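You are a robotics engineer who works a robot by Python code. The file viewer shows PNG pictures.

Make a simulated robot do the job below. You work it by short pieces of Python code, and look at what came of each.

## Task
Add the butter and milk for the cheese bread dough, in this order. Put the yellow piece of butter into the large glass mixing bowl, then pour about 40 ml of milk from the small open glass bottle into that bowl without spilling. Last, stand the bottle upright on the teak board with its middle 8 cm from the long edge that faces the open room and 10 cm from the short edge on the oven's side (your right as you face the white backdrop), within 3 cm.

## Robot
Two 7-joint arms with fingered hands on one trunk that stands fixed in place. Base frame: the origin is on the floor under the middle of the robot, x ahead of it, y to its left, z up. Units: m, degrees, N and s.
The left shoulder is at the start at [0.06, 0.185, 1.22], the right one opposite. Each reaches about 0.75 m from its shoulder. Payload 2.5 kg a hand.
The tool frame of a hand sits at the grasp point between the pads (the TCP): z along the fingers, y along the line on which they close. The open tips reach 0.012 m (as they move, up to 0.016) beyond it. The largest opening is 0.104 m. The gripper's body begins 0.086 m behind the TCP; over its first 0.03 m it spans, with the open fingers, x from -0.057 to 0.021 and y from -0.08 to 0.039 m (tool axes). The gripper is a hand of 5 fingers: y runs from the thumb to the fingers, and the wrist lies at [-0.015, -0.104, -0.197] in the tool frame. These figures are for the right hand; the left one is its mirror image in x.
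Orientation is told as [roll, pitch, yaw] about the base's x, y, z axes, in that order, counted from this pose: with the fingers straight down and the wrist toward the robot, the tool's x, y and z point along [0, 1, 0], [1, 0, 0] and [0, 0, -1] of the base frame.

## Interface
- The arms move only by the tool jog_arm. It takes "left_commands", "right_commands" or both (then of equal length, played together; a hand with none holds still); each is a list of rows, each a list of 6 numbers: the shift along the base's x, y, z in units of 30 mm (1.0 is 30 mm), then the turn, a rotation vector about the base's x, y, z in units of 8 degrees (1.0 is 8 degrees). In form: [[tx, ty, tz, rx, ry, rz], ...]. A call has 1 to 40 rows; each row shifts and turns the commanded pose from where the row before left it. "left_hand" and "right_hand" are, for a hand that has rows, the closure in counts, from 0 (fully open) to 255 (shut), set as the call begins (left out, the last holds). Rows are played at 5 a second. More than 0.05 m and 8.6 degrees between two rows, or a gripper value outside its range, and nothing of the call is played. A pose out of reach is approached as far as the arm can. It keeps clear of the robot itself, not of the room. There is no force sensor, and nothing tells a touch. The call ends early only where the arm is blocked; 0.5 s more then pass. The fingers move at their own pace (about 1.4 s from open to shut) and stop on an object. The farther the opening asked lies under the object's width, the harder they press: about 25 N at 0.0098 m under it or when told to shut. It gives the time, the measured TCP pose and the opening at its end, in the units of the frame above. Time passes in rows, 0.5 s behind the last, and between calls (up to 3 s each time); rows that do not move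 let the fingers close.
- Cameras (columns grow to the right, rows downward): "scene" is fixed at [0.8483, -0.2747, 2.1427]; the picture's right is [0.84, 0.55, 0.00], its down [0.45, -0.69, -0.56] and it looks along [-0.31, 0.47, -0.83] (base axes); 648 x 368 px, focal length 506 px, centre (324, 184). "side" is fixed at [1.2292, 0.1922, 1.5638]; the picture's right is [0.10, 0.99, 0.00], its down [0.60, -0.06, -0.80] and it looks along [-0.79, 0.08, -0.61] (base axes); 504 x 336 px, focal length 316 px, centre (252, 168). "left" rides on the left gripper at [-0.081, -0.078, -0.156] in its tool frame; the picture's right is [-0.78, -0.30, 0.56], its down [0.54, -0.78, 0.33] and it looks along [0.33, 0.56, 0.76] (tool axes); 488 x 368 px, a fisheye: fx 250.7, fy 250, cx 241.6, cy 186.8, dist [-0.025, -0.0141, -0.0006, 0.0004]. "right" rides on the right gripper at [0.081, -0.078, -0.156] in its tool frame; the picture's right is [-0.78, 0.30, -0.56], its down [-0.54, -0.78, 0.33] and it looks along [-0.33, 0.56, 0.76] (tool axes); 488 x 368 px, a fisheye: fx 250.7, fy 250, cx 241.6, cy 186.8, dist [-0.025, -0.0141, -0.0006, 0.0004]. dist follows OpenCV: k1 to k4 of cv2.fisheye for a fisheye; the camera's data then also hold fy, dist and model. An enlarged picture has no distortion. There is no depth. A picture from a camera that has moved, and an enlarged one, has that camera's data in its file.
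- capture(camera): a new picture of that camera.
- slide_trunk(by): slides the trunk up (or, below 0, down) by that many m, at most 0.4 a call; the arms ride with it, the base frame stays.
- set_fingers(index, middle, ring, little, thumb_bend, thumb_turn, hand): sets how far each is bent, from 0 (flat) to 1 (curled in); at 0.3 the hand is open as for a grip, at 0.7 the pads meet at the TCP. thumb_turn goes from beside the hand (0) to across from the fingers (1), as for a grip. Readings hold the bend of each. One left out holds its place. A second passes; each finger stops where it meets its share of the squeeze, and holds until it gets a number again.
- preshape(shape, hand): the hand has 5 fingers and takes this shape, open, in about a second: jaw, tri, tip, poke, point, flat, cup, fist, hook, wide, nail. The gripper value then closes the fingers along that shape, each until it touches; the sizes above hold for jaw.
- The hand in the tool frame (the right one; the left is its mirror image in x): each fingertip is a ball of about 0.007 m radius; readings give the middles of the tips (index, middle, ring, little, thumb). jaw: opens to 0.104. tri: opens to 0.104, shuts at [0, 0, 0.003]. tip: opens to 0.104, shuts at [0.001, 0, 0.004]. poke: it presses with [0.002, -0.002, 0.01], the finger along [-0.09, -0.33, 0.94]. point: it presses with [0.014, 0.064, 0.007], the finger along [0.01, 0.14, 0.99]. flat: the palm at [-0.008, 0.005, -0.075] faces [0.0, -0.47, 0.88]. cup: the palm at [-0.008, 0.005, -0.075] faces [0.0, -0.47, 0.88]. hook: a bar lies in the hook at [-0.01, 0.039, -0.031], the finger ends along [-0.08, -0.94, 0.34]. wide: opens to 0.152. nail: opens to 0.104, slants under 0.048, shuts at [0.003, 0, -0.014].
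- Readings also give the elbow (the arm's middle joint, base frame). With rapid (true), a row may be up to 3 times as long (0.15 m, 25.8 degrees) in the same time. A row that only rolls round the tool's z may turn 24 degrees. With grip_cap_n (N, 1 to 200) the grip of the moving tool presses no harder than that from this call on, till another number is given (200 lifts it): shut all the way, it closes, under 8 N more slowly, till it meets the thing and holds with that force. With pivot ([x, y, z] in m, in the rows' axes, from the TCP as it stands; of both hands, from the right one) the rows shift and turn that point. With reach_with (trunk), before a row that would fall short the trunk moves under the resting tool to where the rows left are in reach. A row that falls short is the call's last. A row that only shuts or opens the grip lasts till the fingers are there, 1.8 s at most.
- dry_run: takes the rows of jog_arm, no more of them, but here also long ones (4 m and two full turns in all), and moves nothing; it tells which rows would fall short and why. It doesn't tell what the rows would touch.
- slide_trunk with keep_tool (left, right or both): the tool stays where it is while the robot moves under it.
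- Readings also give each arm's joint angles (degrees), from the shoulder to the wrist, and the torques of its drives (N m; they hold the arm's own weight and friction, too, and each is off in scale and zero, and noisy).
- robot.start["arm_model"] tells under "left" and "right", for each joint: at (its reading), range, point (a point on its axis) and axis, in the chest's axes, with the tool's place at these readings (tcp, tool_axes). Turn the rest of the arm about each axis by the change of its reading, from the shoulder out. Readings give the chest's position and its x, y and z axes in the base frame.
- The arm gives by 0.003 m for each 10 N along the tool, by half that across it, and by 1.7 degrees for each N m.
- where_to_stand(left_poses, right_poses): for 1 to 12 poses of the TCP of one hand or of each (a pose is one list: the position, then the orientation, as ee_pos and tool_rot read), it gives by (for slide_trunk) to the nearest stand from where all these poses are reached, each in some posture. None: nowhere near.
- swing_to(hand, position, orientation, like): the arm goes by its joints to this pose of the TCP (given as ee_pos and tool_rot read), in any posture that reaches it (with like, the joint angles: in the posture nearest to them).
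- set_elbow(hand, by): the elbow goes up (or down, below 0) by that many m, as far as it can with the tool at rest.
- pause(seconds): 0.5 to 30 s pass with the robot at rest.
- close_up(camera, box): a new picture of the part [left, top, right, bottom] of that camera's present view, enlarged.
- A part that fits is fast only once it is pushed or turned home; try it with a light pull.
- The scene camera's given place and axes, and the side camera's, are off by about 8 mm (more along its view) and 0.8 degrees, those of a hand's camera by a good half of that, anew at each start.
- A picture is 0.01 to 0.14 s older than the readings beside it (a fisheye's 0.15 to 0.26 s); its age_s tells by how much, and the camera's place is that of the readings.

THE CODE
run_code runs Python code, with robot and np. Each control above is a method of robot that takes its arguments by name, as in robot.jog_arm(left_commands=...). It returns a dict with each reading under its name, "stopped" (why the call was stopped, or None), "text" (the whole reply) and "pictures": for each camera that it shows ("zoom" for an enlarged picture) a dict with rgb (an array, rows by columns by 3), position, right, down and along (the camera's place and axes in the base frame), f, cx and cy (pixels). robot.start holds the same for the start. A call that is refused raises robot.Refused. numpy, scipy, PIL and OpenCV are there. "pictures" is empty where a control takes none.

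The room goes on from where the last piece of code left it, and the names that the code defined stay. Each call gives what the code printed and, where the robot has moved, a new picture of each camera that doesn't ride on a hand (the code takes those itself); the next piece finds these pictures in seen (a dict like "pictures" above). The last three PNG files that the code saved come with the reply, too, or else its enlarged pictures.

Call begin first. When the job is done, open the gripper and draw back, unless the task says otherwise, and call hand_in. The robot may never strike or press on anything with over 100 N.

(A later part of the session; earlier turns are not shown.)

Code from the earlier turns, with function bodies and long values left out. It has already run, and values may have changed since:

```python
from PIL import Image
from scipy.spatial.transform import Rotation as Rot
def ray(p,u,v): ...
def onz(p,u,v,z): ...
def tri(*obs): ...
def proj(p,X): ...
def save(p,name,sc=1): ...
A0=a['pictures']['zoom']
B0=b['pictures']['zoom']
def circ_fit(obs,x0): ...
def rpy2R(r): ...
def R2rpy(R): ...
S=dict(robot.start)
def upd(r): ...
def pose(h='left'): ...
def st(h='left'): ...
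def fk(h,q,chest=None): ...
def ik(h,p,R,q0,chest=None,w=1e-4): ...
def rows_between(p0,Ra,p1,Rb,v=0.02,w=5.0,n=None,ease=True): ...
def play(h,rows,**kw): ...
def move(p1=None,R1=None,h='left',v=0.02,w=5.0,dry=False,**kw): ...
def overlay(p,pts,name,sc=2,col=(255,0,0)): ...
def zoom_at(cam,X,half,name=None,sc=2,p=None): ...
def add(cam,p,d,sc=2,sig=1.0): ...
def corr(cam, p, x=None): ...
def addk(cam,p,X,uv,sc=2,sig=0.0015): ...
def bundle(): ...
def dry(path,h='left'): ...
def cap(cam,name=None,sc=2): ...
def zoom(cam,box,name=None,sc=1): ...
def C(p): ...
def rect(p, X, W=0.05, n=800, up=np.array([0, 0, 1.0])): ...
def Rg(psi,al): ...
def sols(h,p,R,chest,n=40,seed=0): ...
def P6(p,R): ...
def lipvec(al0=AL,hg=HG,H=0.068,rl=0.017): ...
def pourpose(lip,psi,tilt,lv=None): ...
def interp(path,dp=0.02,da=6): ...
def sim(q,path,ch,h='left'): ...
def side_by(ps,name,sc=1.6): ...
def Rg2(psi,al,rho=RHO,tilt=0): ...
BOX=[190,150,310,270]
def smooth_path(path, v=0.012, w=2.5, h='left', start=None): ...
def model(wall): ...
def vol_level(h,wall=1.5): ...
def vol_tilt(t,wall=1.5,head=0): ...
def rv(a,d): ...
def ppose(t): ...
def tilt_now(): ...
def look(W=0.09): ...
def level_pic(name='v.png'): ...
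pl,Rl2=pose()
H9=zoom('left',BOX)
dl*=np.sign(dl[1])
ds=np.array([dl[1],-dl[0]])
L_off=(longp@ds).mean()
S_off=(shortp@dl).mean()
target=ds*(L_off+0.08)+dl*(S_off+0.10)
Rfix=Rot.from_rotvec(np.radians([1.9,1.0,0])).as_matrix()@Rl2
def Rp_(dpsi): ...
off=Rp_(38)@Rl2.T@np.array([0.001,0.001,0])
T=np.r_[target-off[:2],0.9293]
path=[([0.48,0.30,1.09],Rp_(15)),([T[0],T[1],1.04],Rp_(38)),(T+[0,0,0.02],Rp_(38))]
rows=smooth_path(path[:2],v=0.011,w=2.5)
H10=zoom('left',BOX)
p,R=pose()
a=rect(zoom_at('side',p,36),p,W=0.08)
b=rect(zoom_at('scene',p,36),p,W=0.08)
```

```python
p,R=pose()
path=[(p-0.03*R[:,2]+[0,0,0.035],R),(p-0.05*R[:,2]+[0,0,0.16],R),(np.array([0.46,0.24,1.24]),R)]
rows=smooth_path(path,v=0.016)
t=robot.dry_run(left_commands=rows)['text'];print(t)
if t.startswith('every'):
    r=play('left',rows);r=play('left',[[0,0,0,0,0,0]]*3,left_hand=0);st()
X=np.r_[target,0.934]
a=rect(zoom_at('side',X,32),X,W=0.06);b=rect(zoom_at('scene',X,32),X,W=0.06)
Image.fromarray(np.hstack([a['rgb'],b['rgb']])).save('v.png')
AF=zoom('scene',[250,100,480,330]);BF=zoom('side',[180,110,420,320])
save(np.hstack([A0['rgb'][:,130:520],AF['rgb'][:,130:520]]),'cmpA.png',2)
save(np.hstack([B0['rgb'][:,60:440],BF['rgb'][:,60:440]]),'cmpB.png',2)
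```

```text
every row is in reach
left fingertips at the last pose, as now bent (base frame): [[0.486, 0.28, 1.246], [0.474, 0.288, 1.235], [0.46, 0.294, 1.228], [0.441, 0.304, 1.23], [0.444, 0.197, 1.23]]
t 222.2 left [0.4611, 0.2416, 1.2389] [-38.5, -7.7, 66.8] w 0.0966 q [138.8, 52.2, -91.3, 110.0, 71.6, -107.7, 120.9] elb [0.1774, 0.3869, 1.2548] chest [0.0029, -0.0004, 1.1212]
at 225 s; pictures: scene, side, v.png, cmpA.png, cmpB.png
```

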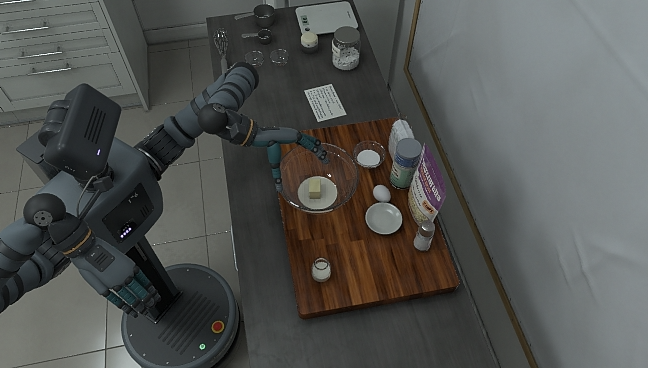

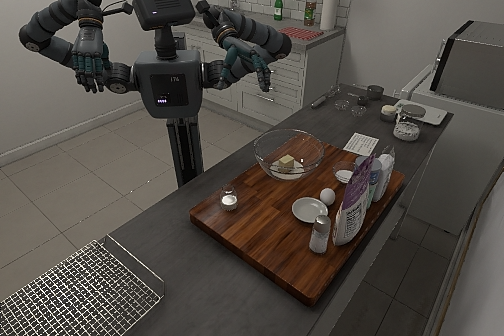

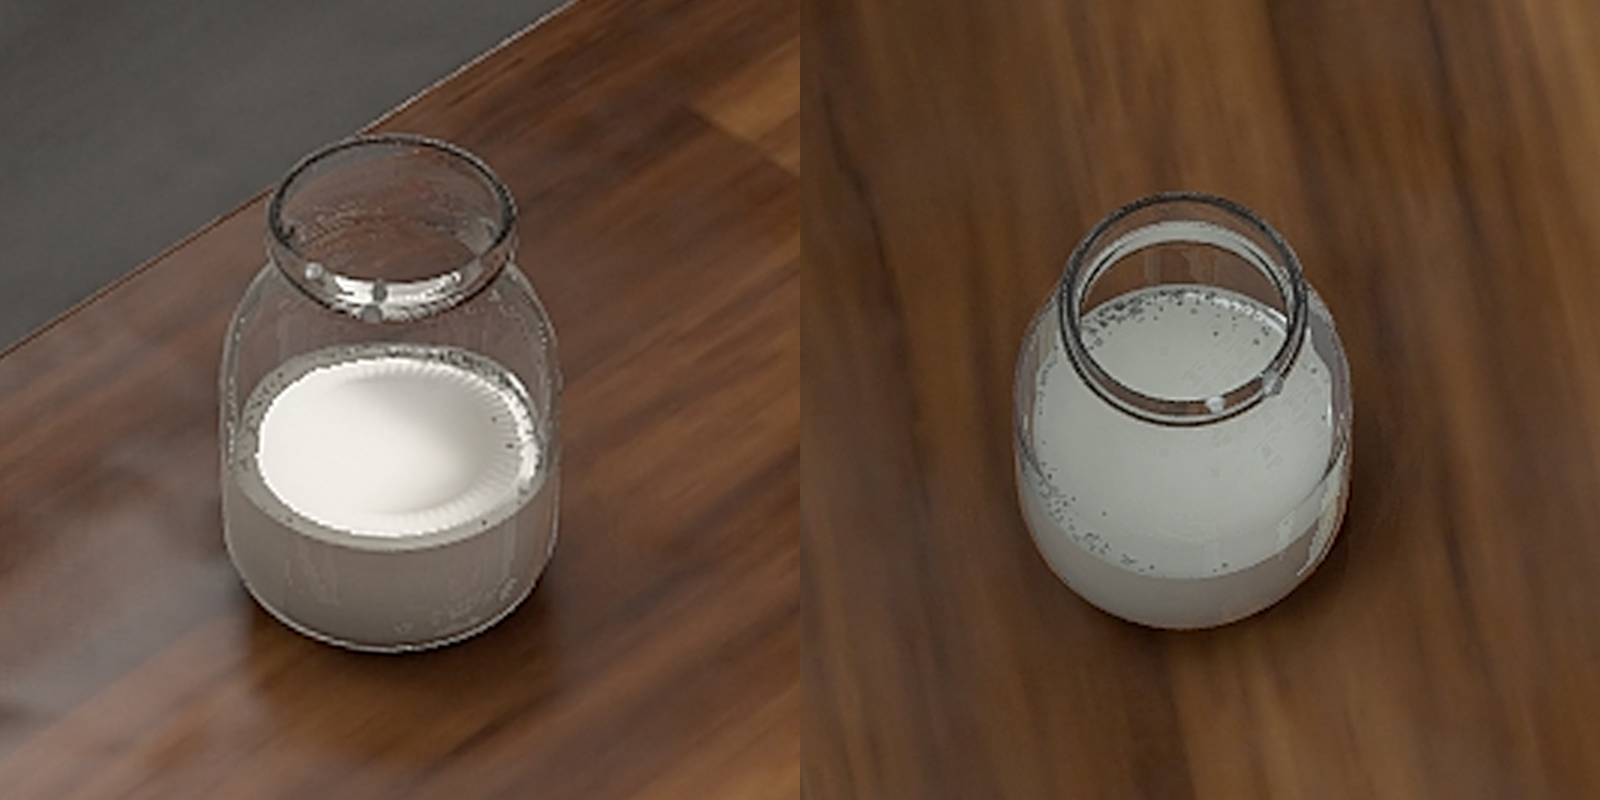

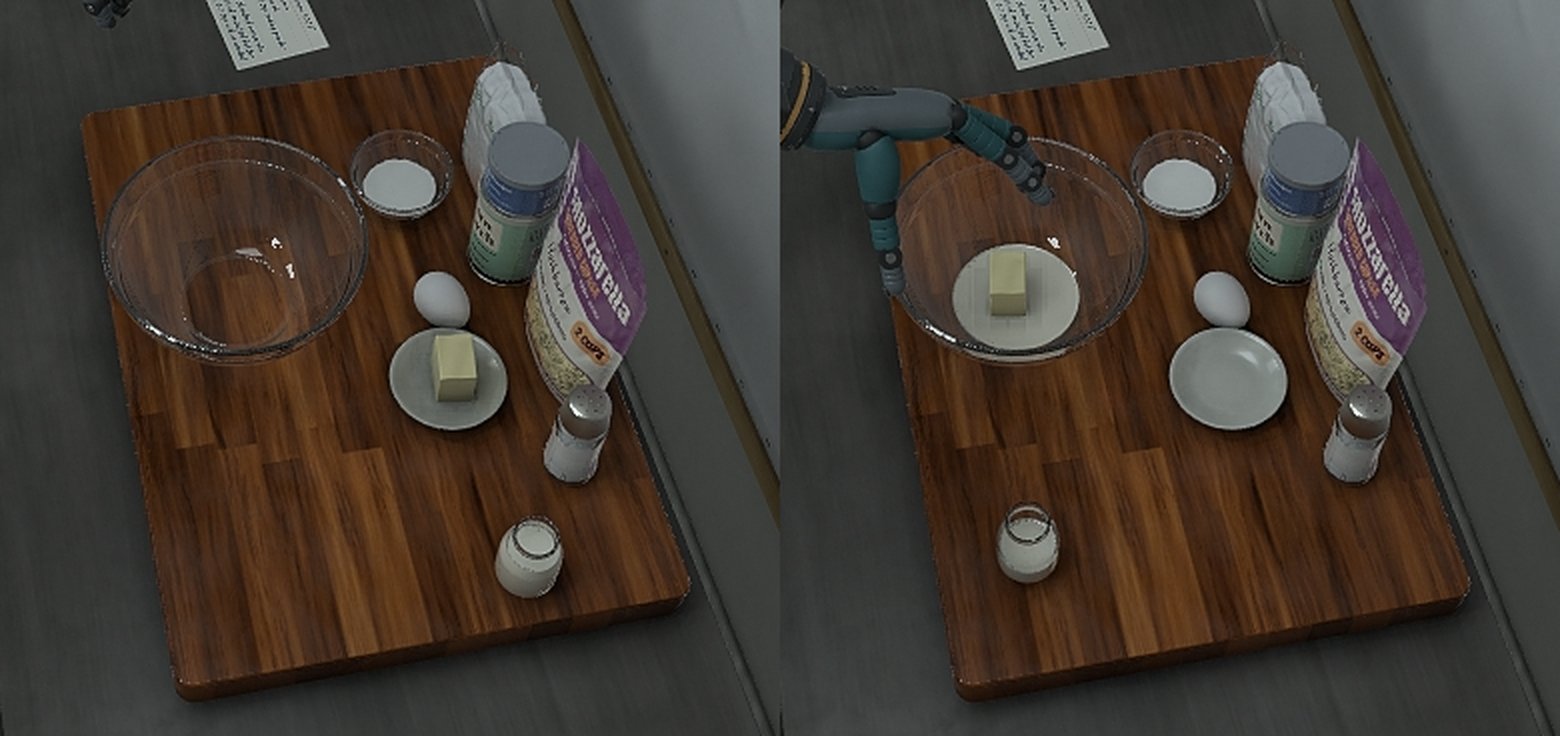

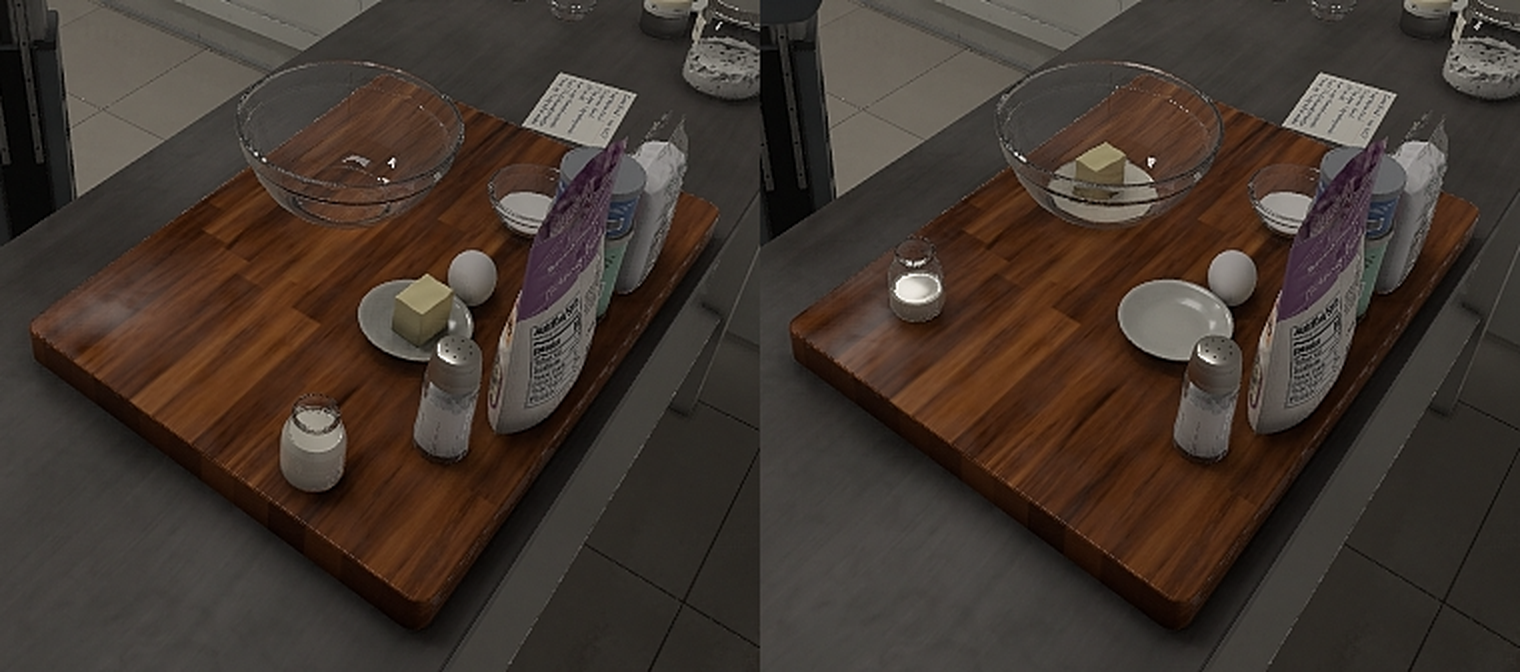

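```python
m,e=tri((a,392,218),(b,1183-800,300));print(m,e,'from long edge',m[:2]@ds-L_off,'from short edge',m[:2]@dl-S_off)
```

```text
[0.5398 0.1925 0.9681] [0.0001, 0.0001] from long edge 0.07759742763898192 from short edge 0.10075333539695774
at 225 s; pictures: none, as the robot has not moved
```

Request:
hand_in()

```text
Handed in.
```

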